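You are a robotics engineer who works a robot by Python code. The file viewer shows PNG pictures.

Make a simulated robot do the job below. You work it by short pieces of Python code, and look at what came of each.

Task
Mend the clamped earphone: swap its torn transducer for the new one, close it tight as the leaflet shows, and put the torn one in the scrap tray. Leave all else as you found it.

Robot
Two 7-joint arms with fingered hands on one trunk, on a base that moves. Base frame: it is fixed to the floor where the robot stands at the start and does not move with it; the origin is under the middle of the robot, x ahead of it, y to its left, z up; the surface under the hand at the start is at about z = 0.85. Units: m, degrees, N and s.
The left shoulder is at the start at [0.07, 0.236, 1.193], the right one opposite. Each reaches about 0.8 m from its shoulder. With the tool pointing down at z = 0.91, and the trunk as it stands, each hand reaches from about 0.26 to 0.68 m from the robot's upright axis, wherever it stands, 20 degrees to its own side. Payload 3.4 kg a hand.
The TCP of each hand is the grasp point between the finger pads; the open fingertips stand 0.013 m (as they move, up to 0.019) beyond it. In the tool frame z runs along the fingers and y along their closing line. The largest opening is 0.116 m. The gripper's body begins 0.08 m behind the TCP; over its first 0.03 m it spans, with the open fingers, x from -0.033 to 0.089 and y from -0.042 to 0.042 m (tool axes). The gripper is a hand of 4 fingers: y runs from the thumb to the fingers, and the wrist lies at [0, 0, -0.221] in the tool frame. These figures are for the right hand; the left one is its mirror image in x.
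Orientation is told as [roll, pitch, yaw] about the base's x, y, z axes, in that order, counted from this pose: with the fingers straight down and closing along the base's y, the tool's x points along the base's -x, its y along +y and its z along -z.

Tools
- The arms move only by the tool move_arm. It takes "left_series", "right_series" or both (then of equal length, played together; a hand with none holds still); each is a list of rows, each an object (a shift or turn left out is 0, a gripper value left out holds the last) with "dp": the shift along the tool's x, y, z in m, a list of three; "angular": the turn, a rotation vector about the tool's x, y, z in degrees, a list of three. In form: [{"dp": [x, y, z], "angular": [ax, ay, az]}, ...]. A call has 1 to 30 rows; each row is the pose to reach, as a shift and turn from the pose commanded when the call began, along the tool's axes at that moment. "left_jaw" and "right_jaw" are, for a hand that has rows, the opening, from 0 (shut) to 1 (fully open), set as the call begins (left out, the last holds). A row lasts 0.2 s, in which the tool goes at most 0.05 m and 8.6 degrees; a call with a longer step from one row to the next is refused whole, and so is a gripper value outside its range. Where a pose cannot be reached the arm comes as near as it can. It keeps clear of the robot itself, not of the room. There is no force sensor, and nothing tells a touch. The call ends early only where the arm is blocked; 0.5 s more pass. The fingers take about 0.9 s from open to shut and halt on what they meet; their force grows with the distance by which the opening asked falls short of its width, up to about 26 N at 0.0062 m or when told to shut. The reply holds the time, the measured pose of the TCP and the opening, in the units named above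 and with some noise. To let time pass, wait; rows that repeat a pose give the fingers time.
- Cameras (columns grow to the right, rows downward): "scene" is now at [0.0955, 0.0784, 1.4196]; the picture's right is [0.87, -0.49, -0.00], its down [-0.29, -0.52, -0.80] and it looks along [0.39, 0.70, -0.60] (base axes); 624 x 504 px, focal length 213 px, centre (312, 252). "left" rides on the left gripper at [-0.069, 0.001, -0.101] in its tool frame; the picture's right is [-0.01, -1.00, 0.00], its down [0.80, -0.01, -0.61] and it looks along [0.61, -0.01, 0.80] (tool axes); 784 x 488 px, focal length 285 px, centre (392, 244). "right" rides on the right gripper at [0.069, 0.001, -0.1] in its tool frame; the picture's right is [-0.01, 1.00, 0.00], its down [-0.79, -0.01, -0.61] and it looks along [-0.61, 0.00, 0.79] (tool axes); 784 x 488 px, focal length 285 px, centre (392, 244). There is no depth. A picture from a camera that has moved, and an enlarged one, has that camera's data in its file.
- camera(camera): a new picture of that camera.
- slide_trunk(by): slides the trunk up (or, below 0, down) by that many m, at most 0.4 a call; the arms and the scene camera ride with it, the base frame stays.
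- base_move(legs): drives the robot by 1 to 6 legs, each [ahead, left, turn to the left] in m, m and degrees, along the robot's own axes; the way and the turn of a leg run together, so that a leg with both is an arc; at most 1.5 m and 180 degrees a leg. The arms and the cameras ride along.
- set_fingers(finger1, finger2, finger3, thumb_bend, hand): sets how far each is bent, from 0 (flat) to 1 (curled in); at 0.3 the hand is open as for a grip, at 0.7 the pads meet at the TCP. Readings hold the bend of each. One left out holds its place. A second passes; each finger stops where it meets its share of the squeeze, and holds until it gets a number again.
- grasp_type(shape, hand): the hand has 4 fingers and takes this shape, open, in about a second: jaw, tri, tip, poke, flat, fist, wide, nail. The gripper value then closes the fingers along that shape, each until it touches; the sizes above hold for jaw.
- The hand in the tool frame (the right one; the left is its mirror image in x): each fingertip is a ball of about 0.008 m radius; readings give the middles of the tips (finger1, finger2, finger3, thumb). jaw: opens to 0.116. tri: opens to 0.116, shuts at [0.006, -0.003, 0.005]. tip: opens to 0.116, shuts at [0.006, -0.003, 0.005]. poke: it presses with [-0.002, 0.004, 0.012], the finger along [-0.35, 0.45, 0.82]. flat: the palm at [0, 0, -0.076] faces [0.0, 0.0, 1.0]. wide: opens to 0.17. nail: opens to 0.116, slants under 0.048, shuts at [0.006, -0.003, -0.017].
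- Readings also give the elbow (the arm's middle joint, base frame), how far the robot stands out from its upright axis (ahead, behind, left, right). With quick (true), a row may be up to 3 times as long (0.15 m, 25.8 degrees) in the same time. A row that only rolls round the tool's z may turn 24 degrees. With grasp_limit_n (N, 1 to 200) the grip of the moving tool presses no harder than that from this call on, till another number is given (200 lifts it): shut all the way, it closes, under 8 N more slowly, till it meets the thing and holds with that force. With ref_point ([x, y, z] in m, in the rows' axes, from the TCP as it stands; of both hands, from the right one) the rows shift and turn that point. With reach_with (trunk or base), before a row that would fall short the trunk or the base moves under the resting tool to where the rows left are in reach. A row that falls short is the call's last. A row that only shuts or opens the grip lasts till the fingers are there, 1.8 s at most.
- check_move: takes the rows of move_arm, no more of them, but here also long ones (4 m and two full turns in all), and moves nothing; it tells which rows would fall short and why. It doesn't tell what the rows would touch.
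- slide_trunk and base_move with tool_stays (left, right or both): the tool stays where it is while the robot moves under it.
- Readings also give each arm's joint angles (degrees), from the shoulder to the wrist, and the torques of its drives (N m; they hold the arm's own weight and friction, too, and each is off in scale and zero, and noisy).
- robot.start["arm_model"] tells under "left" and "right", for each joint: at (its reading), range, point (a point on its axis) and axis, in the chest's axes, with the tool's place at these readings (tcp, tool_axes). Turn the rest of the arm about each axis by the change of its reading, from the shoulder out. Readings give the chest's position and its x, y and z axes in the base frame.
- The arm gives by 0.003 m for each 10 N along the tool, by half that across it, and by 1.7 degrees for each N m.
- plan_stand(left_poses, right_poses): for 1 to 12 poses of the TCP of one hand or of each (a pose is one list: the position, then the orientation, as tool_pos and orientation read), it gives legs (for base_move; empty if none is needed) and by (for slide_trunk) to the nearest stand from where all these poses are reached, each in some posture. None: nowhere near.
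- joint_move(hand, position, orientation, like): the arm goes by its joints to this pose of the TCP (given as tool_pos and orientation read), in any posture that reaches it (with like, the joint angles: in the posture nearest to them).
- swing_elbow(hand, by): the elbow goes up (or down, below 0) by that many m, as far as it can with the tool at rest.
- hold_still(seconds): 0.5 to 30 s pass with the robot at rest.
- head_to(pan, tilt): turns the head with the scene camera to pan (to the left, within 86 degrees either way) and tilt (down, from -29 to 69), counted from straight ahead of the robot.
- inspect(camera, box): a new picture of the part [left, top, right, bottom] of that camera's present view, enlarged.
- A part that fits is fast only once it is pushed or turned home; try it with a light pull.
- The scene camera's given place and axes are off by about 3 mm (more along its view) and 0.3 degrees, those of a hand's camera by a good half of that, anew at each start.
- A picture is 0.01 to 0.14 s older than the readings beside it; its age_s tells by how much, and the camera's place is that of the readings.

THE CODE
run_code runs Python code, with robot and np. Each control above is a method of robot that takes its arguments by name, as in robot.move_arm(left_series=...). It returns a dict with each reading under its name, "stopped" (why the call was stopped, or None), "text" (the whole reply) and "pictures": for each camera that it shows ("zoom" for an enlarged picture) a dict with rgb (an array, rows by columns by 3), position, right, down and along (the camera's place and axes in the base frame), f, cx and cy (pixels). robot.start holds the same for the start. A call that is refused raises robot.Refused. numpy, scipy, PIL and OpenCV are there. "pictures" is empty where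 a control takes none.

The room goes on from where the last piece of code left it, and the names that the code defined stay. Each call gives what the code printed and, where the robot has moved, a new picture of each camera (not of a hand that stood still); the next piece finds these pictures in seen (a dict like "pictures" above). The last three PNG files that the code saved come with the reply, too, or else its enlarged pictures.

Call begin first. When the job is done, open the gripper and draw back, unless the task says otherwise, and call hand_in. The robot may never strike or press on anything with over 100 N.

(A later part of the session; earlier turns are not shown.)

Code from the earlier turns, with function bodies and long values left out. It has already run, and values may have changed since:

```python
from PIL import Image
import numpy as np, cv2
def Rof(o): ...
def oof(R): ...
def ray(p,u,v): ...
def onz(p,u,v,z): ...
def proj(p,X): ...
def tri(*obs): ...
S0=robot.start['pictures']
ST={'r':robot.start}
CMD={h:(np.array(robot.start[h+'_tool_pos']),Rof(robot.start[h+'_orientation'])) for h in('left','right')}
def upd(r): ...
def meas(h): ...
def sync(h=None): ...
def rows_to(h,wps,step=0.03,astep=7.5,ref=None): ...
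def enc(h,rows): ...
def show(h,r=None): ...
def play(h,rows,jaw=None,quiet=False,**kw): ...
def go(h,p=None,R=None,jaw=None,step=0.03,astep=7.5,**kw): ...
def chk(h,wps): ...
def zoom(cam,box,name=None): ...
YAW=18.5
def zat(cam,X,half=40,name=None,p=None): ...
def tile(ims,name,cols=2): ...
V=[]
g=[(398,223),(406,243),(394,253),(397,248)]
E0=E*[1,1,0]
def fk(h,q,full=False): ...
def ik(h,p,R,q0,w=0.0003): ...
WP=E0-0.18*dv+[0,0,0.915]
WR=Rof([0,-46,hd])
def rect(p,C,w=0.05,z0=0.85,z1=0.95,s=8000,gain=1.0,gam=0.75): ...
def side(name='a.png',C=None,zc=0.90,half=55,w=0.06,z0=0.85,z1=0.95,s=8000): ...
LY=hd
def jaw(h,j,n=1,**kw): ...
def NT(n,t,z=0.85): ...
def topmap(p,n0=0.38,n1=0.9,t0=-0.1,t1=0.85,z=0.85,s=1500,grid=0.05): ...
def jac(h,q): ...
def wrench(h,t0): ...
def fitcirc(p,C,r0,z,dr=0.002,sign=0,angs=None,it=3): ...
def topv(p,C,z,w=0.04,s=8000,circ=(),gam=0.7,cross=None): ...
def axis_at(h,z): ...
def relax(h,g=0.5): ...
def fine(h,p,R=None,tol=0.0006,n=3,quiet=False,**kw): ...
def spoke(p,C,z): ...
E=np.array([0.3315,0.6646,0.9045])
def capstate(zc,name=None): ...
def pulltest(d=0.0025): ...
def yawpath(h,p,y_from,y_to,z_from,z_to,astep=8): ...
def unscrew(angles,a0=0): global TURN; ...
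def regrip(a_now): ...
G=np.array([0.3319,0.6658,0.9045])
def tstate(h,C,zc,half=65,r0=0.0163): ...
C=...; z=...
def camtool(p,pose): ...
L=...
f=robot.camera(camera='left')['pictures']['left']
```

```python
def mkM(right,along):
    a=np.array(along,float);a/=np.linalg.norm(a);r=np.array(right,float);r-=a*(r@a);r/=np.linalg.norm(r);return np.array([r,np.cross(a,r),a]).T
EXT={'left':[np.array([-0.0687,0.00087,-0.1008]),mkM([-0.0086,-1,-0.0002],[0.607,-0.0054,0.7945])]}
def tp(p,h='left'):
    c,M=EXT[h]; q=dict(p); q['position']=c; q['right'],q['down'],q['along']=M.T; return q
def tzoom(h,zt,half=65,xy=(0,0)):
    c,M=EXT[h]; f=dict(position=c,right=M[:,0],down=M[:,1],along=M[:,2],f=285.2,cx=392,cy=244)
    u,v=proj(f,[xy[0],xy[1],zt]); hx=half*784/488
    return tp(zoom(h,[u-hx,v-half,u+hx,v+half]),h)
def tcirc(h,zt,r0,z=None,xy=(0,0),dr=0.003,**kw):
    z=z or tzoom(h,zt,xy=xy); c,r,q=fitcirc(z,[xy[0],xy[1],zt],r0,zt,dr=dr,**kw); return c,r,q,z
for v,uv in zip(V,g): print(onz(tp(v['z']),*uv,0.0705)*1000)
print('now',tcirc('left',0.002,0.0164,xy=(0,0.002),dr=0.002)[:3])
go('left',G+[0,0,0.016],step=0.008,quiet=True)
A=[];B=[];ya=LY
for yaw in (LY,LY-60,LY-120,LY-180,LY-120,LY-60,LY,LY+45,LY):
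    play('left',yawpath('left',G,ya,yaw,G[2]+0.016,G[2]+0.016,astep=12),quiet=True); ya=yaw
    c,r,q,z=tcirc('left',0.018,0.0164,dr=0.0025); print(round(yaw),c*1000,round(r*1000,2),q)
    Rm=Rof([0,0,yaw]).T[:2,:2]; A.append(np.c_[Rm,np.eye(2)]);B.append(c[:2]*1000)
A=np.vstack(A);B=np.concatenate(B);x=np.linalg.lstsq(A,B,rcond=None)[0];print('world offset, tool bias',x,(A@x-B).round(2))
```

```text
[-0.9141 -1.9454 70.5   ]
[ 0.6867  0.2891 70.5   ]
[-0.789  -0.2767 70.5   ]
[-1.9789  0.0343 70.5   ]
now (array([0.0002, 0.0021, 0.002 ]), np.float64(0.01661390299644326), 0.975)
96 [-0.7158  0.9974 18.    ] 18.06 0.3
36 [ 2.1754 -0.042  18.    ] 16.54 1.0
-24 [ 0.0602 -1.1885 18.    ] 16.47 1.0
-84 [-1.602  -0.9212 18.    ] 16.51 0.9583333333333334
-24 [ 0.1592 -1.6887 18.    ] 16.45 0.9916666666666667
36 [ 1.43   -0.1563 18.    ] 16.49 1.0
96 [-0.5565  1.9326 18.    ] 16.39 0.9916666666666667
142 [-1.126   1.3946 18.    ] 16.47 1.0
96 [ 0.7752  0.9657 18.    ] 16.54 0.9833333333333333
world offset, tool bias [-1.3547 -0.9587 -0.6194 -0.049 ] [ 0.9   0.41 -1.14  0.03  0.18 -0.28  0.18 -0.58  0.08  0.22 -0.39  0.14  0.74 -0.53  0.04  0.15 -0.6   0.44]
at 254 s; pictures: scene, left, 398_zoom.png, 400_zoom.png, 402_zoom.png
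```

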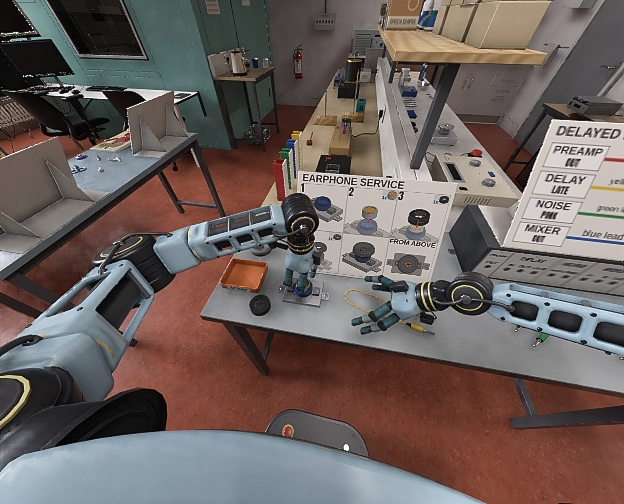

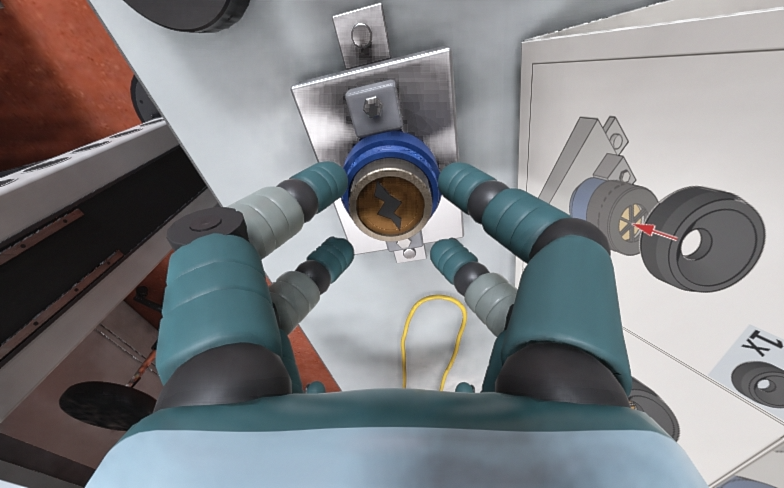

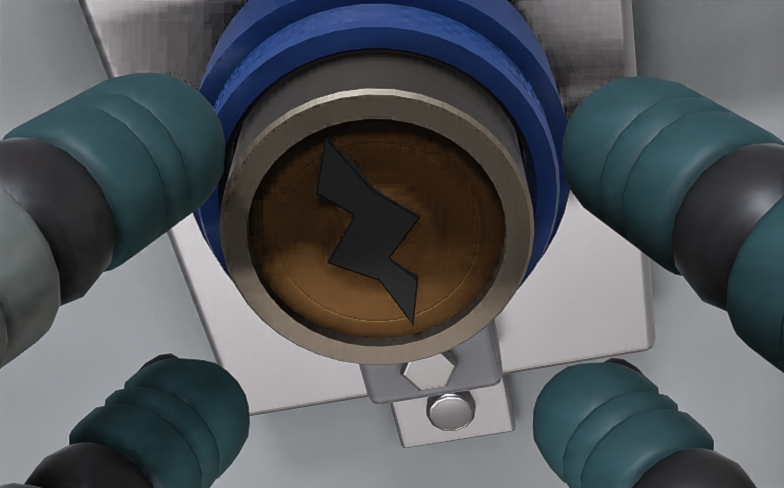

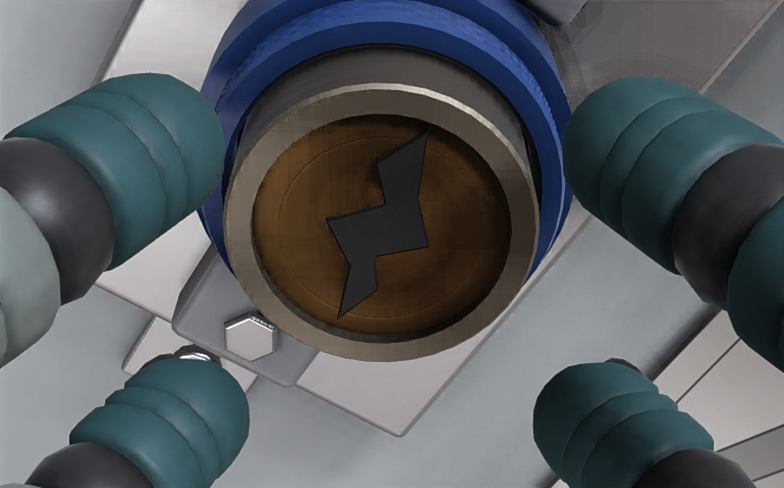

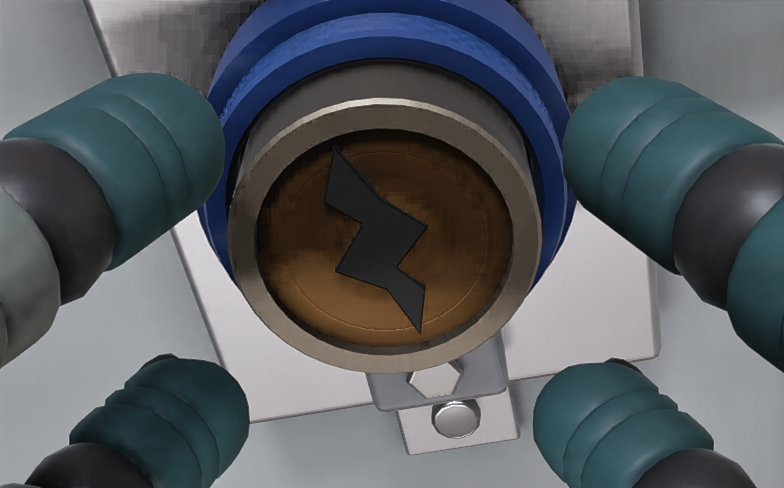

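```python
EXT['left'][0]=np.array([-0.0681,0.00087,-0.1008])
def ring3d(h,zt,r0,**kw):
    c,r,q,z=tcirc(h,zt,r0,**kw); o=z['position']; return o+(c-o)*r0/r,c,q,z
G=np.array([0.3305,0.6648,0.9045])
go('left',G+[0,0,0.008],step=0.006,quiet=True); go('left',G,step=0.004)
for i in range(3):
    c3,c,q,z=ring3d('left',0.0022,0.0165,dr=0.002); print(c3*1000,c*1000,q)
    if np.linalg.norm(c[:2])<0.0007: break
    d=CMD['left'][1]@np.r_[c[:2],0]*0.7; G=G+d; go('left',G,quiet=True)
i1=side(None,w=0.045,z0=0.875,z1=0.94,half=41,zc=0.905,s=8000)
r=jaw('left',0.0,3,grasp_limit_n=8); show('left'); print(r['left_fingertips'])
c3,c,q,z=ring3d('left',0.0022,0.0165,dr=0.002); print(c3*1000,c*1000,q)
i2=side(None,w=0.045,z0=0.875,z1=0.94,half=41,zc=0.905,s=8000)
tile([i1,i2,z['rgb']],'a.png')
```

```text
left t 255.6 pos [0.3298, 0.6656, 0.9036] ori [0.2, -0.1, 96.5] open 0.0361 q [64.1, 35.2, -72.2, 103.8, -109.9, 97.0, 53.2] stopped None
[ 1.1516 -1.2716  1.7015] [ 1.4884 -1.282   2.2   ] 0.9583333333333334
[-0.1347  0.3143  1.7342] [0.1741 0.3118 2.2   ] 0.9833333333333333
left t 257.8 pos [0.3317, 0.6636, 0.9043] ori [0.2, 0.0, 96.3] open 0.0212 q [64.3, 34.7, -72.2, 103.4, -110.0, 97.1, 53.1] stopped None
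[[-0.0196, 0.0187, 0.0041], [0.0184, 0.0186, 0.0048], [0.0197, -0.0173, 0.0041], [-0.0185, -0.0175, 0.0056]]
[-0.7809  0.2556  1.4082] [-0.2594  0.2508  2.2   ] 0.9916666666666667
at 258 s; pictures: scene, left, a.png
```

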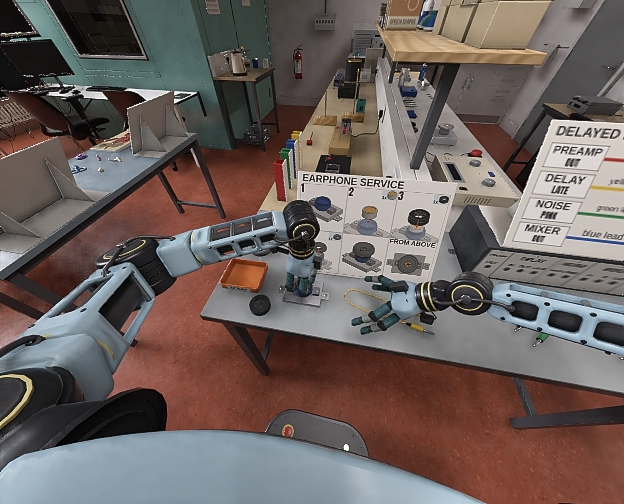

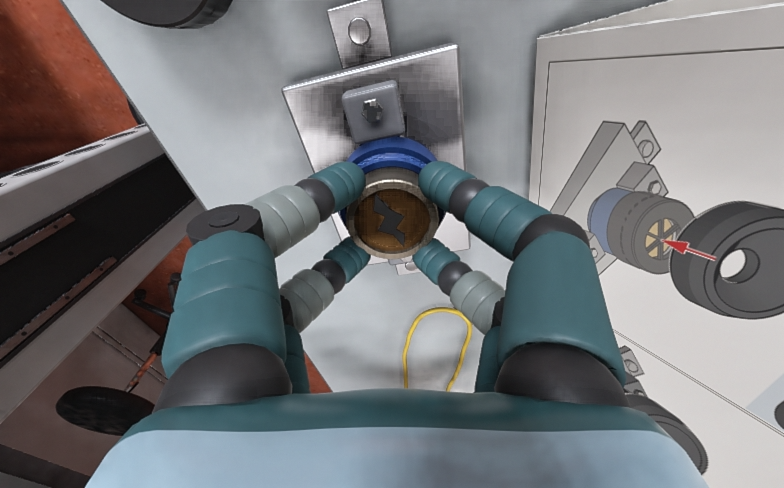

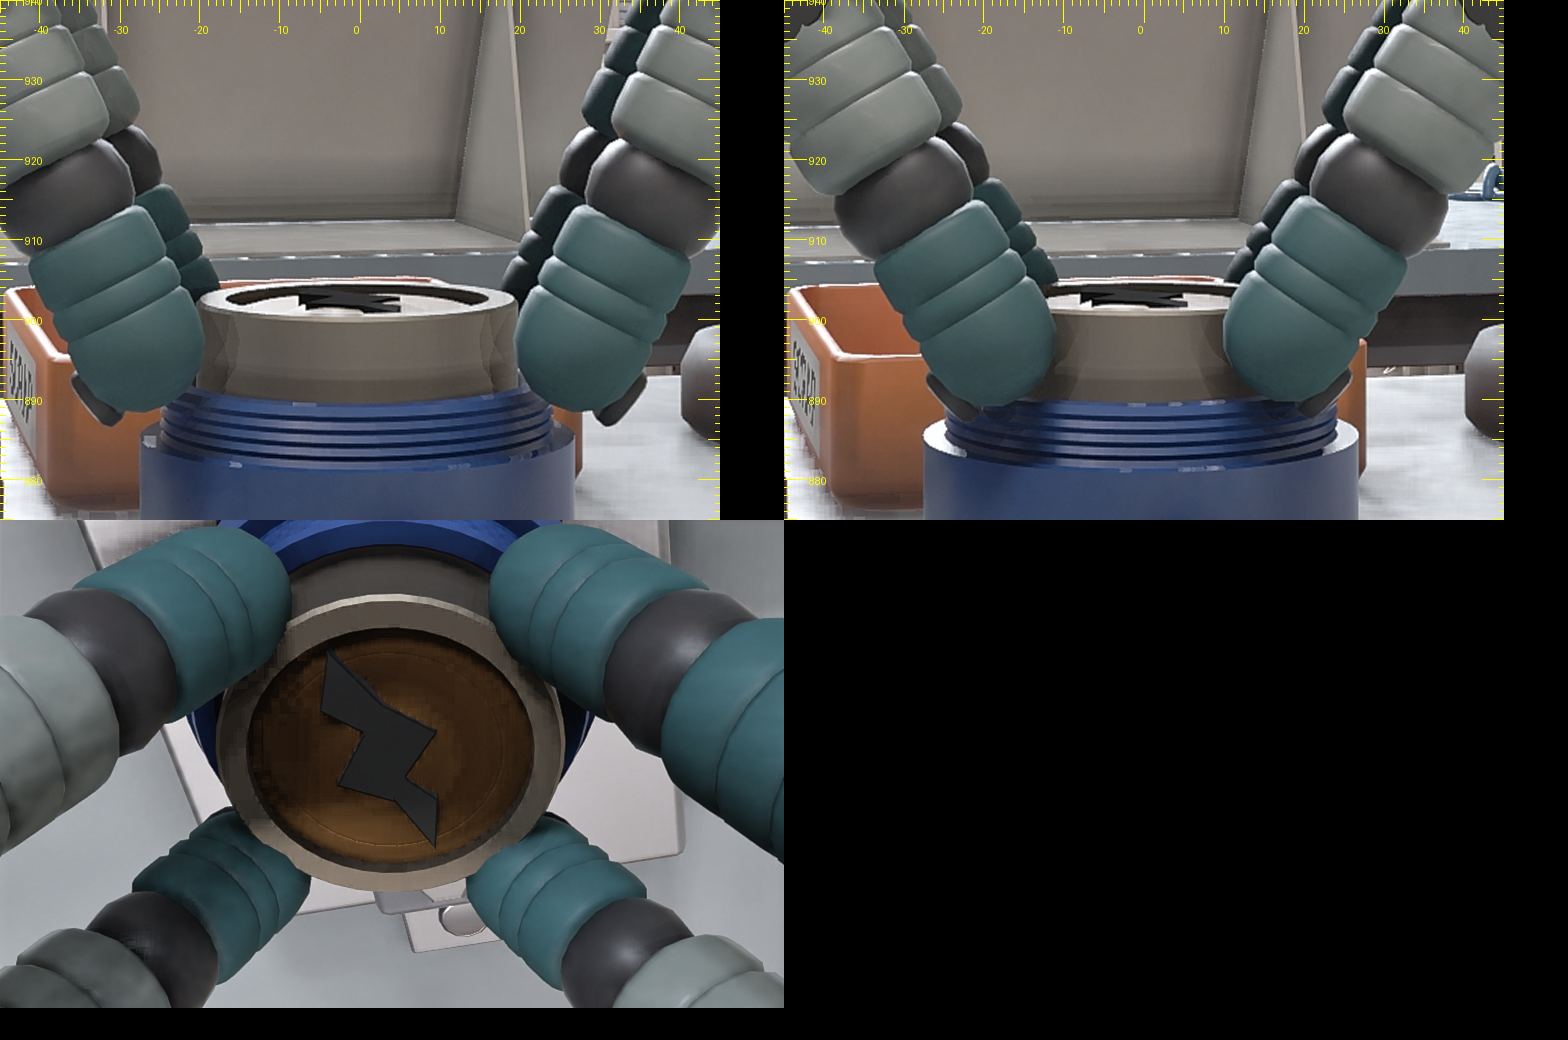

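```python
REF_in=z; REF_side_seated=i1; print(G)
t0=np.array(ST['r']['left_joint torques']); ims=[]
for dz in (0.003,0.007,0.014):
    r=go('left',G+[0,0,dz],step=0.003,quiet=True); print(dz,r['left_tool_pos'],r['left_opening'],wrench('left',t0).round(1))
    c3,c,q,z=ring3d('left',0.0022,0.0165,dr=0.002); print(c3*1000,c*1000,q)
    ims.append(side(None,w=0.045,z0=0.875,z1=0.94,half=41,zc=0.905,s=8000))
tile(ims,'a.png')
```

```text
[0.3315 0.6639 0.9045]
0.003 [0.3318, 0.6636, 0.9045] 0.0207 [-2.5  0.6  7.7 -0.2 -0.6  0.1]
[-0.8024  0.2826  1.3923] [-0.2705  0.278   2.2   ] 1.0
0.007 [0.3322, 0.6639, 0.9103] 0.0197 [-2.2  0.   3.7 -0.1 -1.  -0. ]
[-0.7291  0.2359  1.3204] [-0.1488  0.2305  2.2   ] 0.9666666666666667
0.014 [0.3321, 0.6642, 0.9184] 0.0197 [-3.4  2.   3.6 -0.4 -0.7 -0. ]
[-0.7936  0.1249  1.1927] [-0.1289  0.1176  2.2   ] 0.9583333333333334
at 260 s; pictures: scene, left, a.png
```

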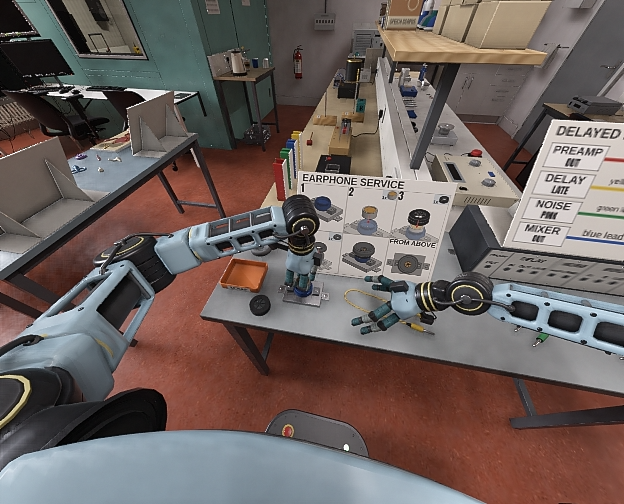

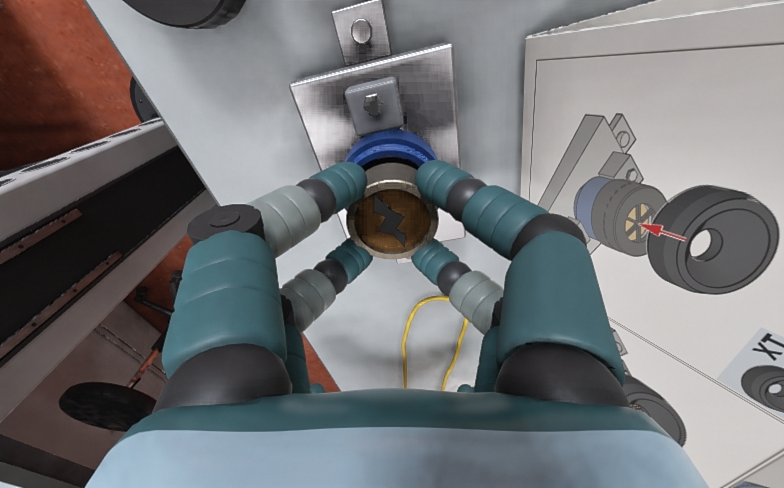

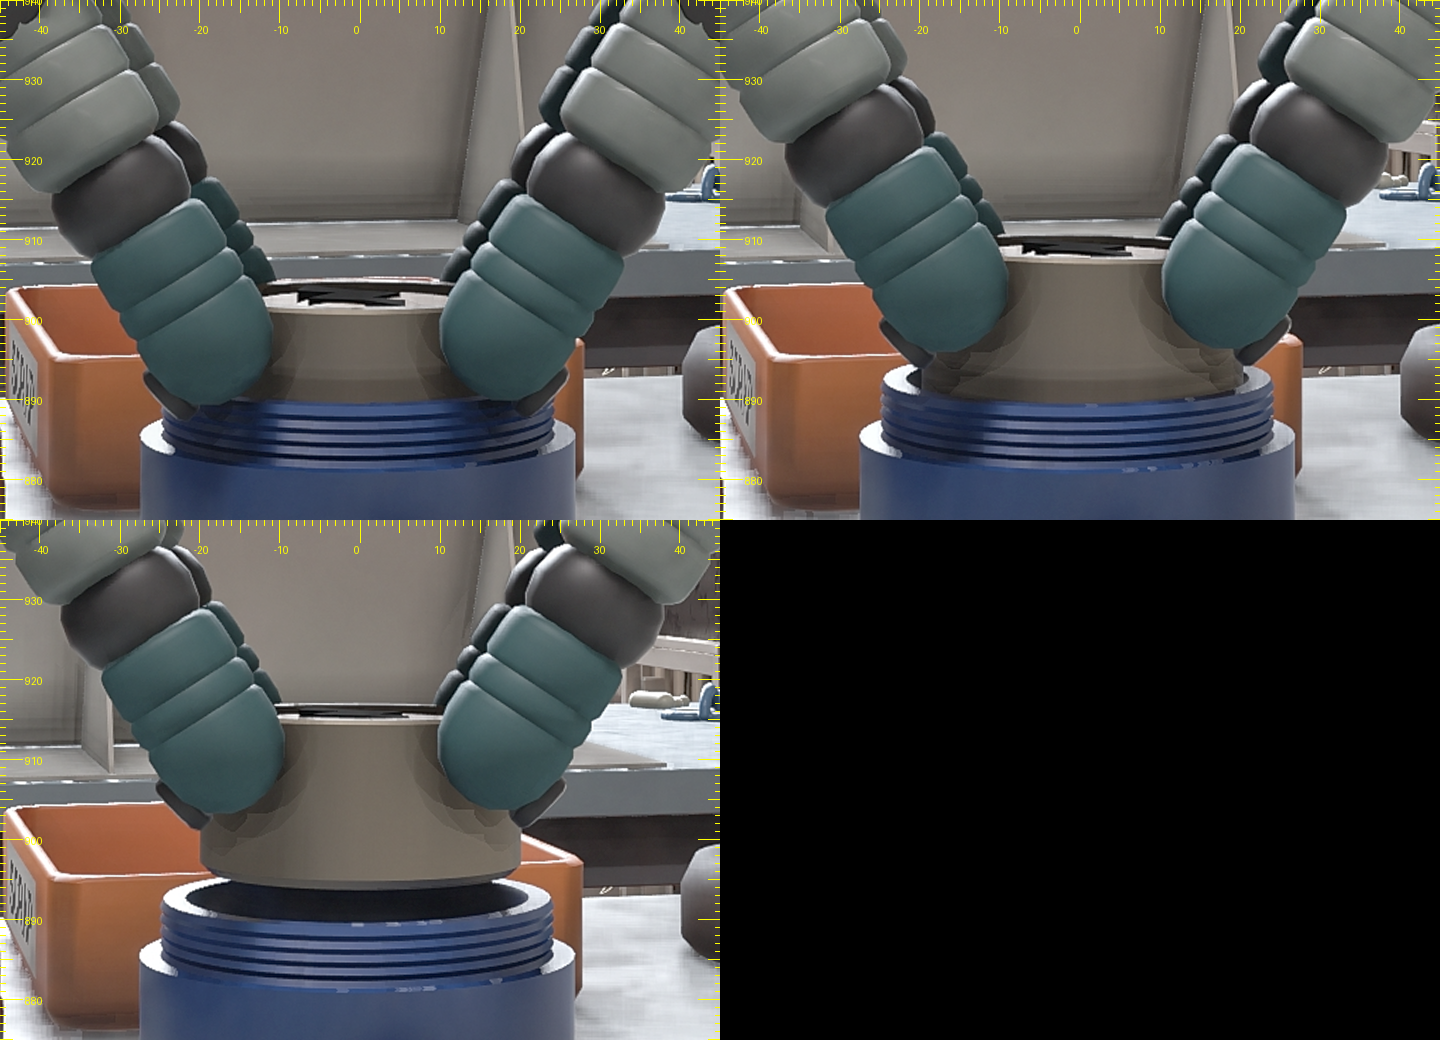

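```python
REF_hover=tzoom('left',0.012,80)
go('left',G+[0,0,0.05],step=0.012,quiet=True)
TP=NT(0.553,0.71,0)
go('left',TP+[0,0,0.95],Rof([0,0,YAW]),step=0.02)
upd(robot.hold_still(seconds=0.5))
zt=zat('scene',TP+[0,0,0.86],35); pl=robot.camera(camera='left')['pictures']['left']
tile([topmap(zt,0.46,0.64,0.62,0.80,z=0.877,s=3500,grid=0.02),topmap(pl,0.46,0.64,0.62,0.80,z=0.877,s=3500,grid=0.02)],'a.png')
ze2=zat('scene',E,22,'b.png')
```

```text
left t 264.2 pos [0.2998, 0.8501, 0.9502] ori [-0.2, 0.1, 18.8] open 0.0206 q [68.3, 61.4, -67.5, 102.6, -99.3, 95.3, -50.0] stopped None
at 265 s; pictures: scene, left, a.png, b.png
```

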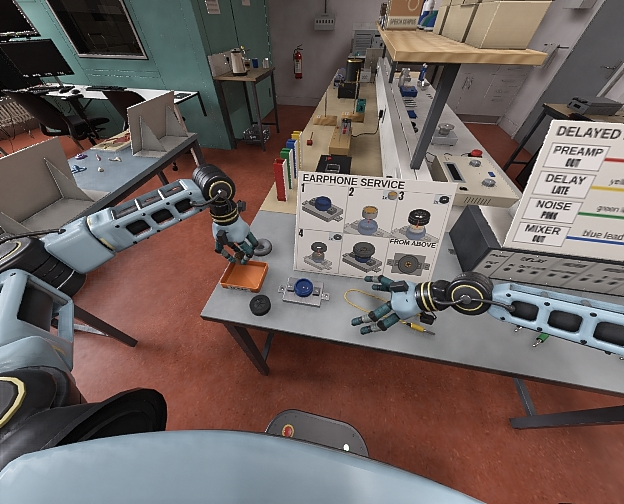

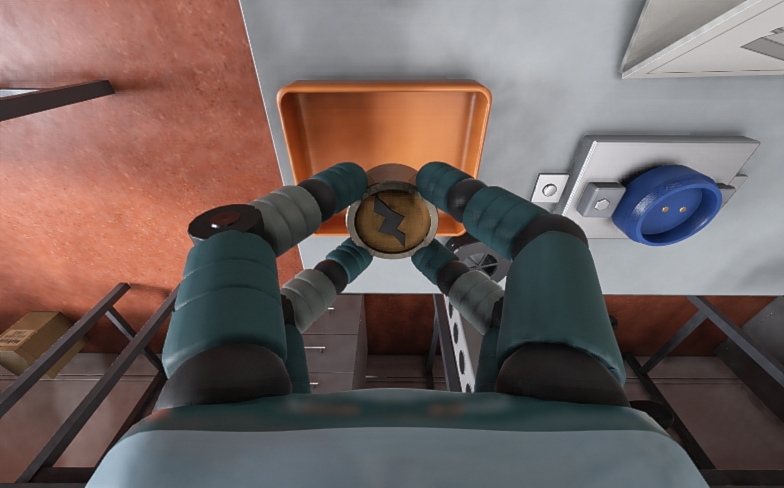

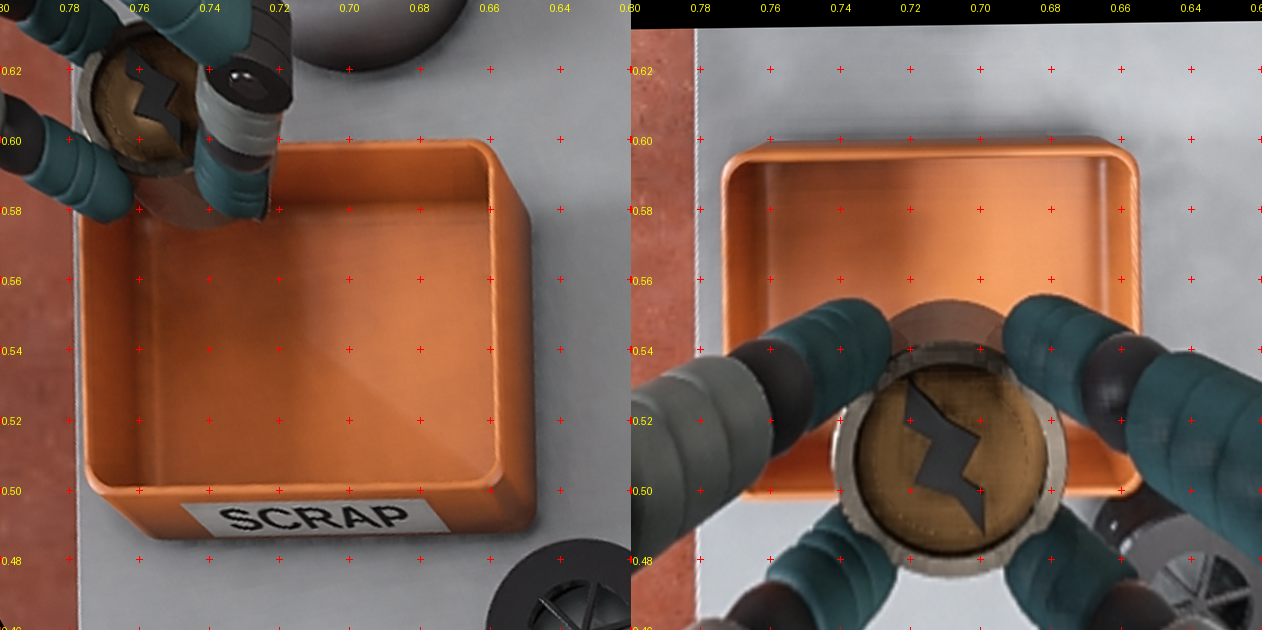

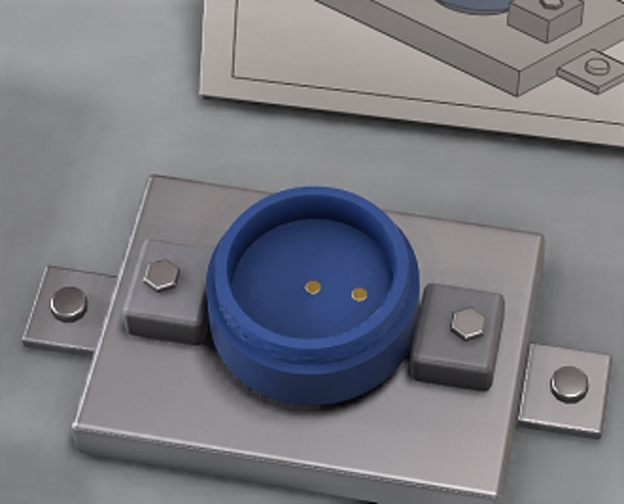

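```python
TP=NT(0.549,0.714,0)
go('left',TP+[0,0,0.93],quiet=True); go('left',TP+[0,0,0.880],step=0.01)
t0=np.array(ST['r']['left_joint torques'])
for zz in (0.877,0.875,0.8735,0.872,0.871):
    r=go('left',TP+[0,0,zz],quiet=True); w=wrench('left',t0); c3,c,q,z=ring3d('left',0.0022,0.0165,dr=0.002); print(zz,r['left_tool_pos'],r['left_opening'],w.round(1),c3*1000)
    if w[2]<-2.5: break
jaw('left',0.30,3)
c3,c,q,z=ring3d('left',0.0022,0.0165,dr=0.002); print(c3*1000,q)
go('left',TP+[0,0,0.96],step=0.015)
zat('scene',TP+[0,0,0.86],35,'a.png');
```

```text
left t 267.2 pos [0.2938, 0.8498, 0.8804] ori [0.0, 0.3, 18.2] open 0.0193 q [61.3, 61.0, -71.0, 100.9, -104.5, 86.3, -51.1] stopped None
0.877 [0.2947, 0.851, 0.8759] 0.0193 [ 2.7 -0.4 -1.1  0.2  0.6  0. ] [-0.5584 -0.1279  1.6034]
0.875 [0.2945, 0.8507, 0.8755] 0.0193 [ 0.4  0.2 -2.  -0.   0.1 -0. ] [-0.4018 -0.1091  1.7033]
0.8735 [0.2942, 0.8512, 0.8752] 0.0193 [ 0.3  1.2 -3.9 -0.   0.3 -0.1] [-0.3284 -0.1584  1.6794]
[-0.1031 -0.205   0.1576] 0.9916666666666667
left t 272.8 pos [0.2933, 0.8496, 0.9613] ori [0.1, 0.3, 18.2] open 0.0351 q [69.3, 62.8, -67.5, 104.2, -98.1, 96.0, -50.0] stopped None
at 273 s; pictures: scene, left, a.png
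```

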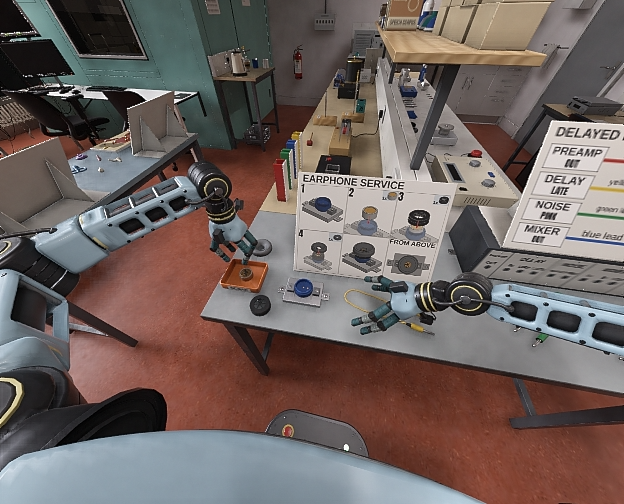

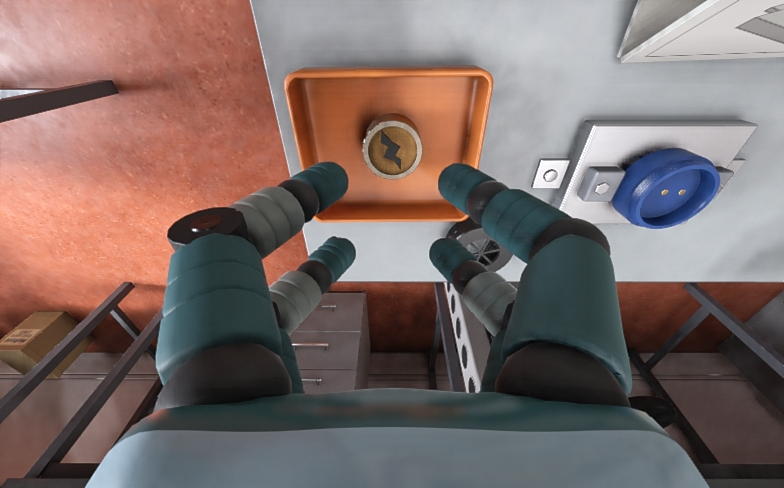

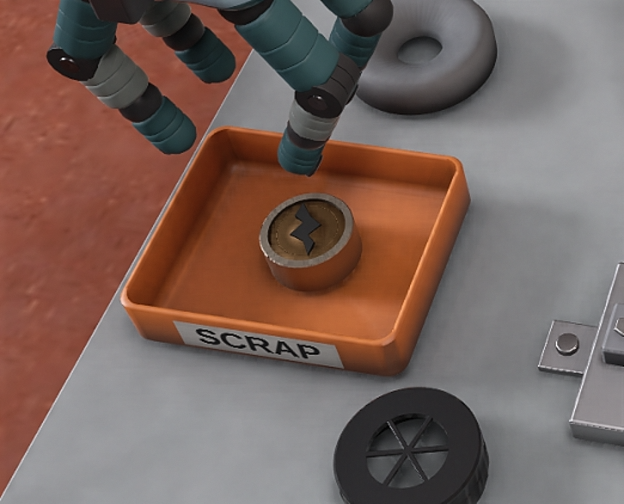

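```python
hl=YAW-90+18; dl=np.array([np.cos(np.radians(hl)),np.sin(np.radians(hl)),0])
LP=E0-0.19*dl+[0,0,0.922]; LR=Rof([0,46,hl+180])
lw=[(LP+[0,0,0.05],Rof([0,0,hl+180])),(LP+[0,0,0.03],LR),(LP,LR)]
print(chk('left',lw))
q=np.array(ST['r']['left_joint angles'])
for p,R in lw:
    q,e=ik('left',p,R,q); print(q.round(0),e,fk('left',q,True)[2][3])
NW=np.array([0.581,0.193,0.87])
for ry in (YAW,YAW+45,YAW+78):
    RR=Rof([0,0,ry]); rw=[(WP+[0,0,0.06],WR),([E[0]+0.02,E[1]-0.12,0.99],RR),([E[0],E[1],0.97],RR),([E[0],E[1],0.90],RR),([E[0],E[1],0.99],RR),(NT(0.5,0.1,0.99),RR),(NW+[0,0,0.1],RR),(NW,RR)]
    print(ry,chk('right',rw).split('\n')[0])
    q=np.array(ST['r']['right_joint angles'])
    for p,R in rw[1:]:
        q,e=ik('right',np.array(p),R,q); print('  ',q.round(0),round(e,4),fk('right',q,True)[2][3])
```

```text
every row is in reach
left fingertips at the last pose, as now bent (base frame): [[0.192, 0.81, 0.905], [0.209, 0.79, 0.932], [0.25, 0.82, 0.932], [0.235, 0.841, 0.905]]
[ 67.  75. -66. 124. -94.  94.  67.] 7.843102000916202e-06 [-0.0573  0.9447  1.1723]
[ 68.  99. -87. 118. -48.  49.  14.] 1.0809267729345485e-05 [-0.1632  0.9288  1.2064]
[ 66.  97. -91. 116. -48.  46.  10.] 7.112807819753755e-07 [-0.1536  0.9322  1.2007]
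18.5 every row is in reach
   [ 126.    8. -127.   97.  -53.   61.  156.] 0.0 [0.3003 0.2749 1.3439]
   [ 114.  -15. -123.   67.  -50.   68.  155.] 0.0 [0.2765 0.3816 1.2902]
   [ 106.  -18. -129.   64.  -53.   61.  155.] 0.0 [0.2797 0.3943 1.2523]
   [ 116.  -14. -122.   67.  -49.   70.  155.] 0.0 [0.2749 0.3782 1.299 ]
   [ 140.   61. -146.  112.  -73.   73.  126.] 0.0 [0.2499 0.0319 1.2929]
   [ 118.   49. -139.   69.  -63.   73.   97.] 0.0 [0.3049 0.0894 1.2684]
   [ 104.   46. -138.   64.  -62.   61.   96.] 0.0 [0.3217 0.105  1.2253]
63.5 every row is in reach
   [ 120.   12. -120.   97.  -61.   67.  115.] 0.0 [0.3167 0.2618 1.3198]
   [ 110.  -12. -117.   67.  -59.   71.  113.] 0.0 [0.2885 0.3744 1.274 ]
   [ 102.  -15. -122.   64.  -62.   65.  113.] 0.0 [0.29   0.3856 1.2368]
   [ 111.  -12. -115.   67.  -58.   74.  113.] 0.0 [0.2871 0.3716 1.2828]
   [ 127.   67. -131.  112.  -79.   80.   83.] 0.0 [0.2521 0.0203 1.2588]
   [ 111.   53. -126.   69.  -71.   77.   54.] 0.0 [0.304  0.0792 1.2487]
   [  98.   50. -127.   64.  -70.   65.   53.] 0.0 [0.3177 0.0943 1.2092]
96.5 every row is in reach
   [ 116.   14. -116.   97.  -65.   69.   83.] 0.0 [0.3235 0.2565 1.3069]
   [ 107.  -11. -114.   67.  -63.   73.   81.] 0.0 [0.2934 0.3713 1.2654]
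   [ 100.  -13. -119.   64.  -66.   67.   81.] 0.0 [0.2942 0.3817 1.2286]
   [ 109.  -11. -112.   67.  -62.   76.   81.] 0.0 [0.2922 0.3689 1.2742]
   [ 122.   69. -124.  112.  -81.   83.   50.] 0.0 [0.2528 0.0176 1.2468]
   [ 108.   54. -120.   69.  -74.   79.   22.] 0.0 [0.3037 0.0758 1.2398]
   [  96.   51. -122.   64.  -74.   67.   20.] 0.0 [0.3159 0.0904 1.2016]
at 273 s; pictures: scene
```

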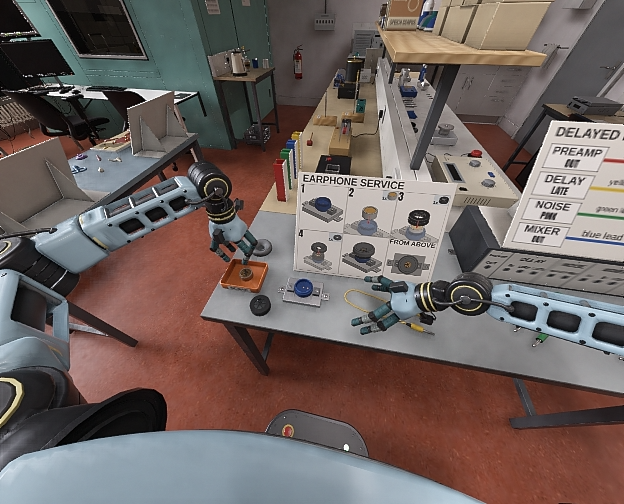

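```python
play('left',rows_to('left',lw),jaw=0.9)
RY=YAW+10; RR=Rof([0,0,RY])
play('right',rows_to('right',[(WP+[0,0,0.07],WR),([E[0]+0.02,E[1]-0.12,0.99],RR),([E[0],E[1],0.97],RR)]),jaw=0.33)
fine('right',[E[0],E[1],0.93],RR,n=1)
ss=[]
for p,pose in [(S0['right'],(np.array(robot.start['right_tool_pos']),Rof(robot.start['right_orientation']))),(robot.camera(camera='right')['pictures']['right'],meas('right'))]:
    c,M=camtool(p,pose); print(c*1000,M[:,0],M[:,2])
EXT['right']=[np.array([0.069,0.001,-0.1003]),mkM([-0.008,1,0.001],[-0.608,-0.004,0.794])]
z=tzoom('right',0.02,75); Image.fromarray(z['rgb']).save('a.png'); print(z['f'],z['cx'],z['cy'])
def sideL(name=None,C=None,zc=0.90,half=42,w=0.045,z0=0.875,z1=0.94,s=8000):
    C=E if C is None else np.array(C)
    z=zat('left',[C[0],C[1],zc],half); im=rect(z,C,w,z0,z1,s)
    if name: Image.fromarray(im).save(name)
    return im
sideL('b.png');
```

```text
left t 278.0 pos [0.22, 0.8166, 0.9224] ori [0.1, 46.1, 126.5] open 0.1036 q [49.7, 97.5, -75.6, 116.3, -45.4, 44.4, 8.2] stopped None
right t 282.4 pos [0.33, 0.6661, 0.9709] ori [-0.1, 0.1, 28.2] open 0.0393 q [106.7, -10.0, -111.9, 68.2, -64.8, 74.3, 150.5] stopped None
right t 284.9 pos [0.3312, 0.6667, 0.9301] ori [0.1, -0.2, 28.4] open 0.0393 q [102.7, -10.9, -114.9, 67.4, -67.0, 70.5, 150.7] stopped None
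[  67.1553    1.3    -101.6662] [-0.0088  1.      0.0022] [-0.6084 -0.0071  0.7936]
[  69.7125   -1.157  -101.8461] [-0.0114  0.9999  0.0023] [-0.6053 -0.0087  0.7959]
927.8 396.9 367.6
at 285 s; pictures: scene, right, left, a.png, b.png
```

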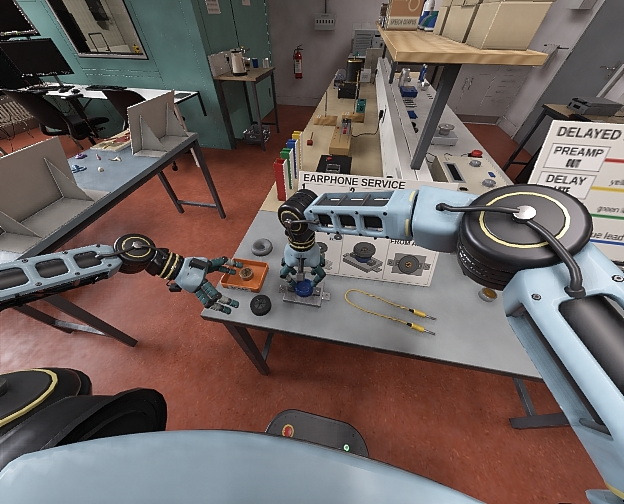

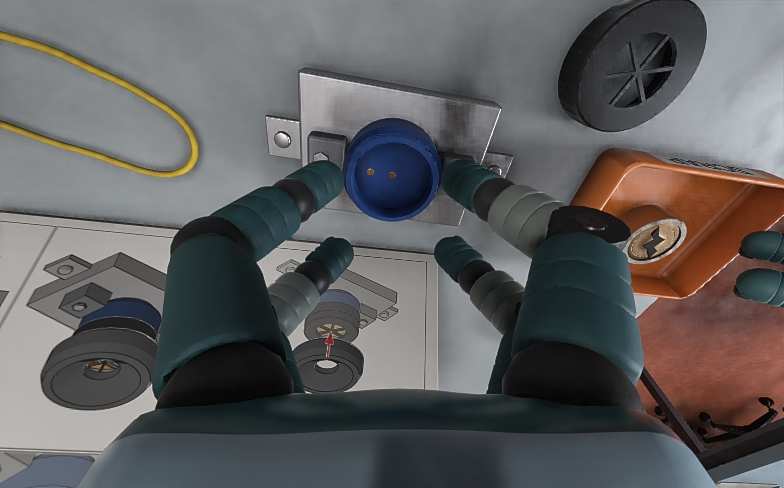

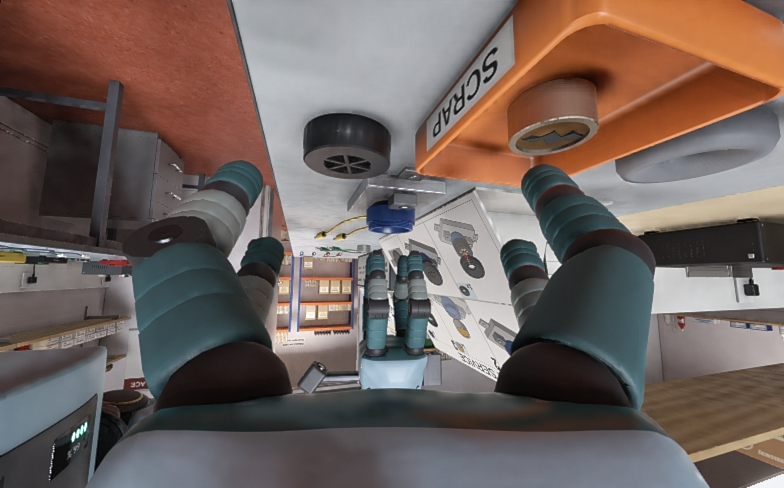

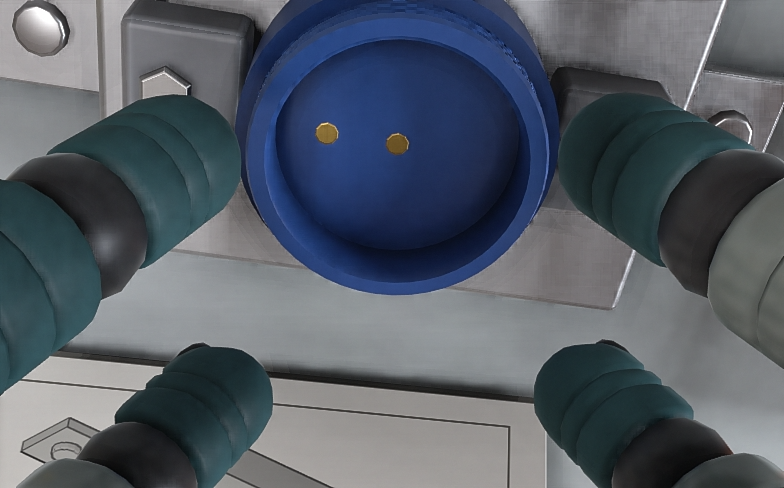

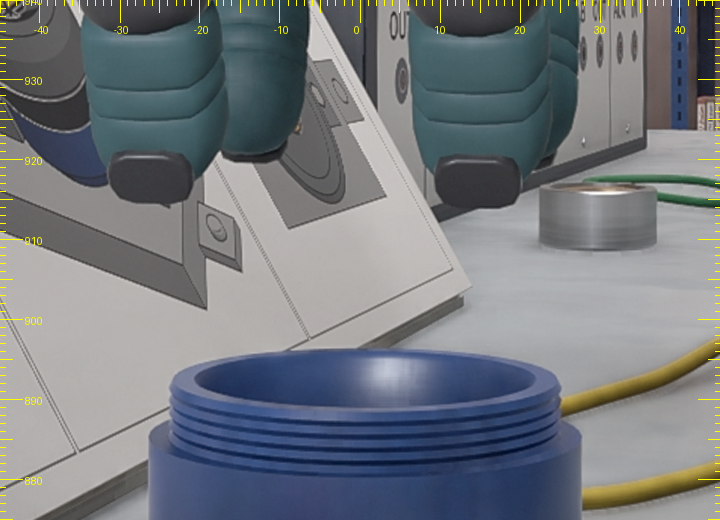

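```python
print(proj(z,[0.019,0,0.005]),proj(z,[-0.019,0,0.005]))
a=onz(z,399.5,150,0.005);b=onz(z,403,390,0.005);print(a,b)
EXT['right'][0][1]-=(a[1]+b[1])/2
# turn about tool z so that the fingers' line is along x
ang=np.arctan2(a[1]-b[1],a[0]-b[0]); print('ang',np.degrees(ang))
def gold(z,zt):
    im=z['rgb'].astype(int); m=((im[...,0]-im[...,2])>35).astype(np.uint8)
    n,lab,st,ce=cv2.connectedComponentsWithStats(m); out=[onz(z,ce[i][0]+.5,ce[i][1]+.5,zt) for i in range(1,n) if 150<st[i,4]<900]
    return sorted(out,key=lambda p:np.linalg.norm(p[:2]))[:2]
GR=np.array([E[0],E[1],0.93]); A=[];B=[];ya=RY
for yaw in (RY,RY+60,RY+120,RY+180,RY+120,RY+60,RY):
    play('right',yawpath('right',GR,ya,yaw,0.93,0.93,astep=12),quiet=True); ya=yaw
    z=tzoom('right',0.04,65); gg=gold(z,0.0475)
    c,r,q,z=tcirc('right',0.0375,0.0213,z=z,xy=gg[0][:2],dr=0.0013); print(round(yaw),gg[0]*1000,np.linalg.norm(gg[1]-gg[0])*1000,c*1000,round(r*1000,2),q)
    Rm=Rof([0,0,yaw]).T[:2,:2]; A.append(np.c_[Rm,np.eye(2)]);B.append(gg[0][:2]*1000)
A=np.vstack(A);B=np.concatenate(B);x=np.linalg.lstsq(A,B,rcond=None)[0];print('world offset, tool bias',x,(A@x-B).round(2))
sideL('b.png');
```

```text
[391.336  169.6981] [394.0714 407.1987]
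[0.0216 0.001  0.005 ] [-0.0157  0.0013  0.005 ]
ang -0.47948447767116803
28 [ 3.7019 -0.2784 47.5   ] 11.987949973564303 [ 3.6129 -0.2694 37.5   ] 21.28 0.725
88 [ 0.2793  1.467  47.5   ] 12.15204489929556 [-0.0161  1.434  37.5   ] 21.31 0.725
148 [-0.2032 -0.016  47.5   ] 12.181923530640091 [-0.4339 -0.116  37.5   ] 21.34 0.7333333333333333
208 [-0.0476 -1.8043 47.5   ] 12.118824095322607 [-0.1281 -1.8    37.5   ] 21.6 0.9583333333333334
148 [-0.9534 -0.4622 47.5   ] 12.067978351448872 [-1.244  -0.6725 37.5   ] 21.31 0.7583333333333333
88 [-0.6058  1.9534 47.5   ] 12.151926288540444 [-0.8696  1.8904 37.5   ] 21.28 0.7333333333333333
28 [ 4.1672  2.5019 47.5   ] 12.038164155240977 [ 4.086   2.4867 37.5   ] 21.42 0.7333333333333333
world offset, tool bias [-2.3404  0.9237  1.629  -0.595 ] [-0.46  1.61  0.49  0.3  -0.65 -0.14  0.06 -0.72  0.1   0.3   1.37 -0.18 -0.92 -1.17]
at 295 s; pictures: scene, b.png
```

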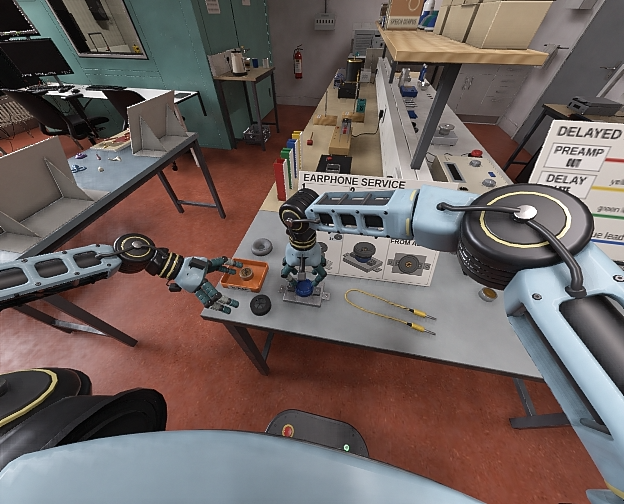

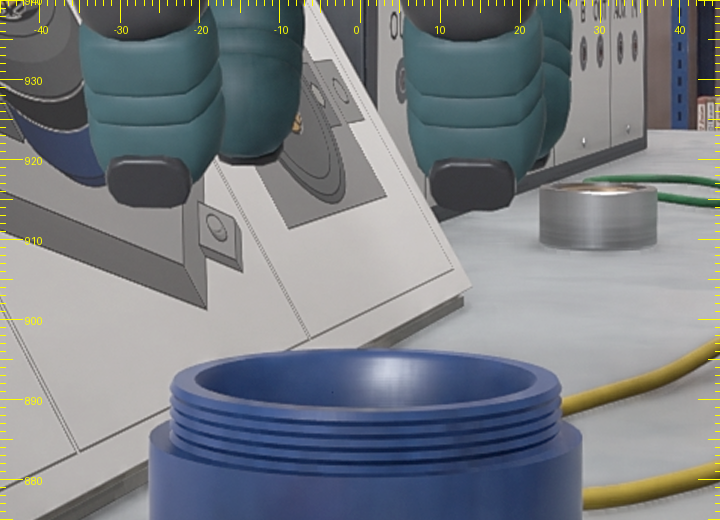

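```python
EXT['right'][0][0]-=0.0016
SR=np.array([0.3292,0.6655,0.0])
play('right',rows_to('right',[([E[0],E[1],0.98],RR),(NT(0.50,0.3,0.99),RR),(NT(0.53,0.03,0.98),RR),(NW+[0,0,0.07],RR)]))
z=tzoom('right',0.07,70); Image.fromarray(z['rgb']).save('a.png')
im=z['rgb'].astype(int); m=((im[...,0]-im[...,2])>50).astype(np.uint8); n,lab,st,ce=cv2.connectedComponentsWithStats(m); i=1+st[1:,4].argmax()
c0=onz(z,*ce[i],0.07); c3,c,q,z=ring3d('right',0.07,0.0165,z=z,xy=c0[:2],dr=0.002); print(c0,c3,c,q, CMD['right'][0]+CMD['right'][1]@c3)
```

```text
right t 300.4 pos [0.5835, 0.1907, 0.9392] ori [-0.1, 0.1, 28.7] open 0.0393 q [104.7, 53.9, -120.7, 68.2, -74.8, 76.1, 88.9] stopped None
[ 0.0002 -0.0004  0.07  ] [ 0.0009 -0.0003  0.0707] [ 0.0012 -0.0003  0.07  ] 0.9083333333333333 [0.5803 0.1923 0.8693]
at 300 s; pictures: scene, right, a.png
```

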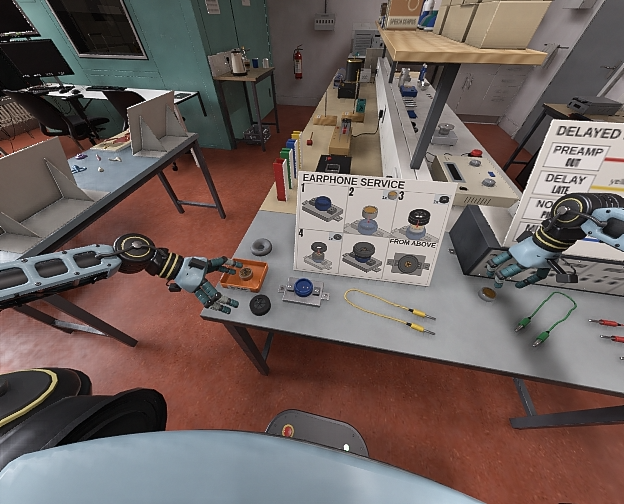

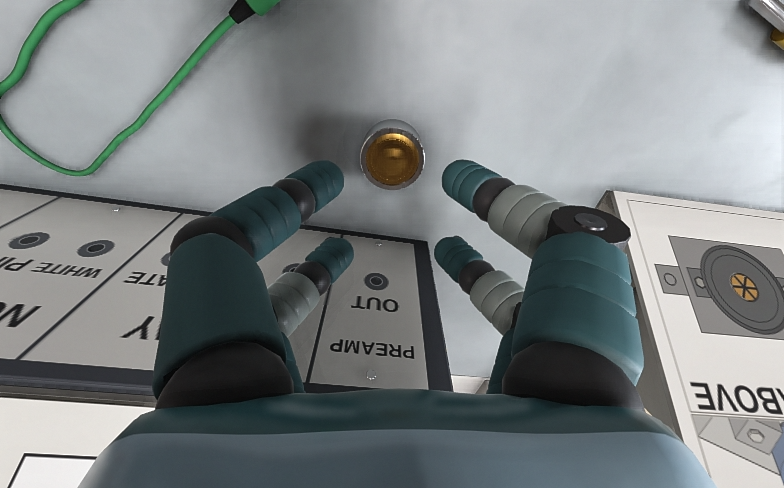

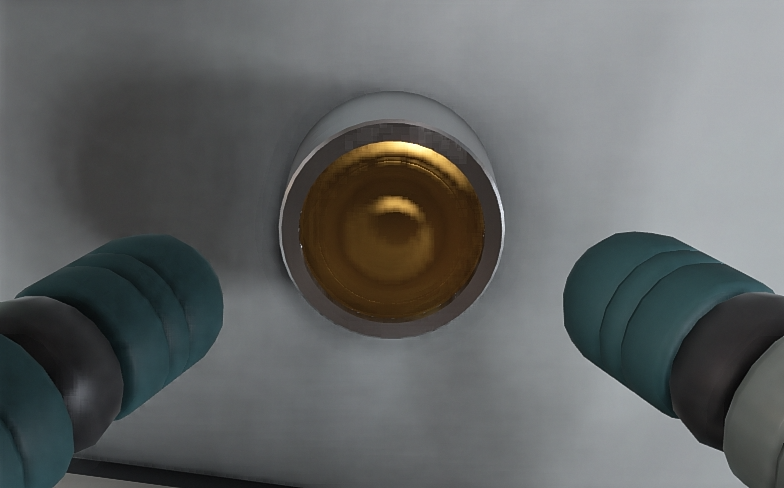

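```python
GN=np.array([0.5803,0.1923,0.8715])
go('right',GN+[0,0,0.02],step=0.015,quiet=True)
c3,c,q,z=ring3d('right',0.022,0.0165,dr=0.0025); print(c3*1000,c*1000,q)
if q>0.7: GN[:2]+=(CMD['right'][1]@np.r_[c3[:2],0])[:2]*0.7
go('right',GN,step=0.005)
for i in range(4):
    c3,c,q,z=ring3d('right',0.0018,0.0165,dr=0.0025); print(c3*1000,c*1000,q)
    if q<0.7 or (np.linalg.norm(c3[:2])<0.0007 and abs(c3[2]-0.0015)<0.0008): break
    GN=GN+CMD['right'][1]@(c3-[0,0,0.0015])*0.7; go('right',GN,quiet=True)
print(GN)
zl_=zat('left',GN,41); im=rect(zl_,GN,0.045,0.84,0.91,8000)
tile([z['rgb'],im],'a.png')
```

```text
[ 4.3059  0.4563 12.1226] [-1.2376  0.5116 22.    ] 0.375
right t 302.9 pos [0.5813, 0.1912, 0.8722] ori [-0.1, 0.2, 28.7] open 0.0393 q [97.0, 51.2, -123.0, 65.0, -73.5, 67.4, 87.9] stopped None
[ 0.3491 -2.0752  2.1388] [ 0.5708 -2.0689  1.8   ] 0.925
[-0.6813 -0.5711  1.2596] [-1.0436 -0.5732  1.8   ] 0.9583333333333334
[0.8795 0.3192 1.8525] [0.9137 0.3189 1.8   ] 0.9333333333333333
[-0.0477 -0.4781  0.6483] [-0.8172 -0.4816  1.8   ] 0.9333333333333333
[0.5809 0.1904 0.8716]
at 305 s; pictures: scene, right, a.png
```

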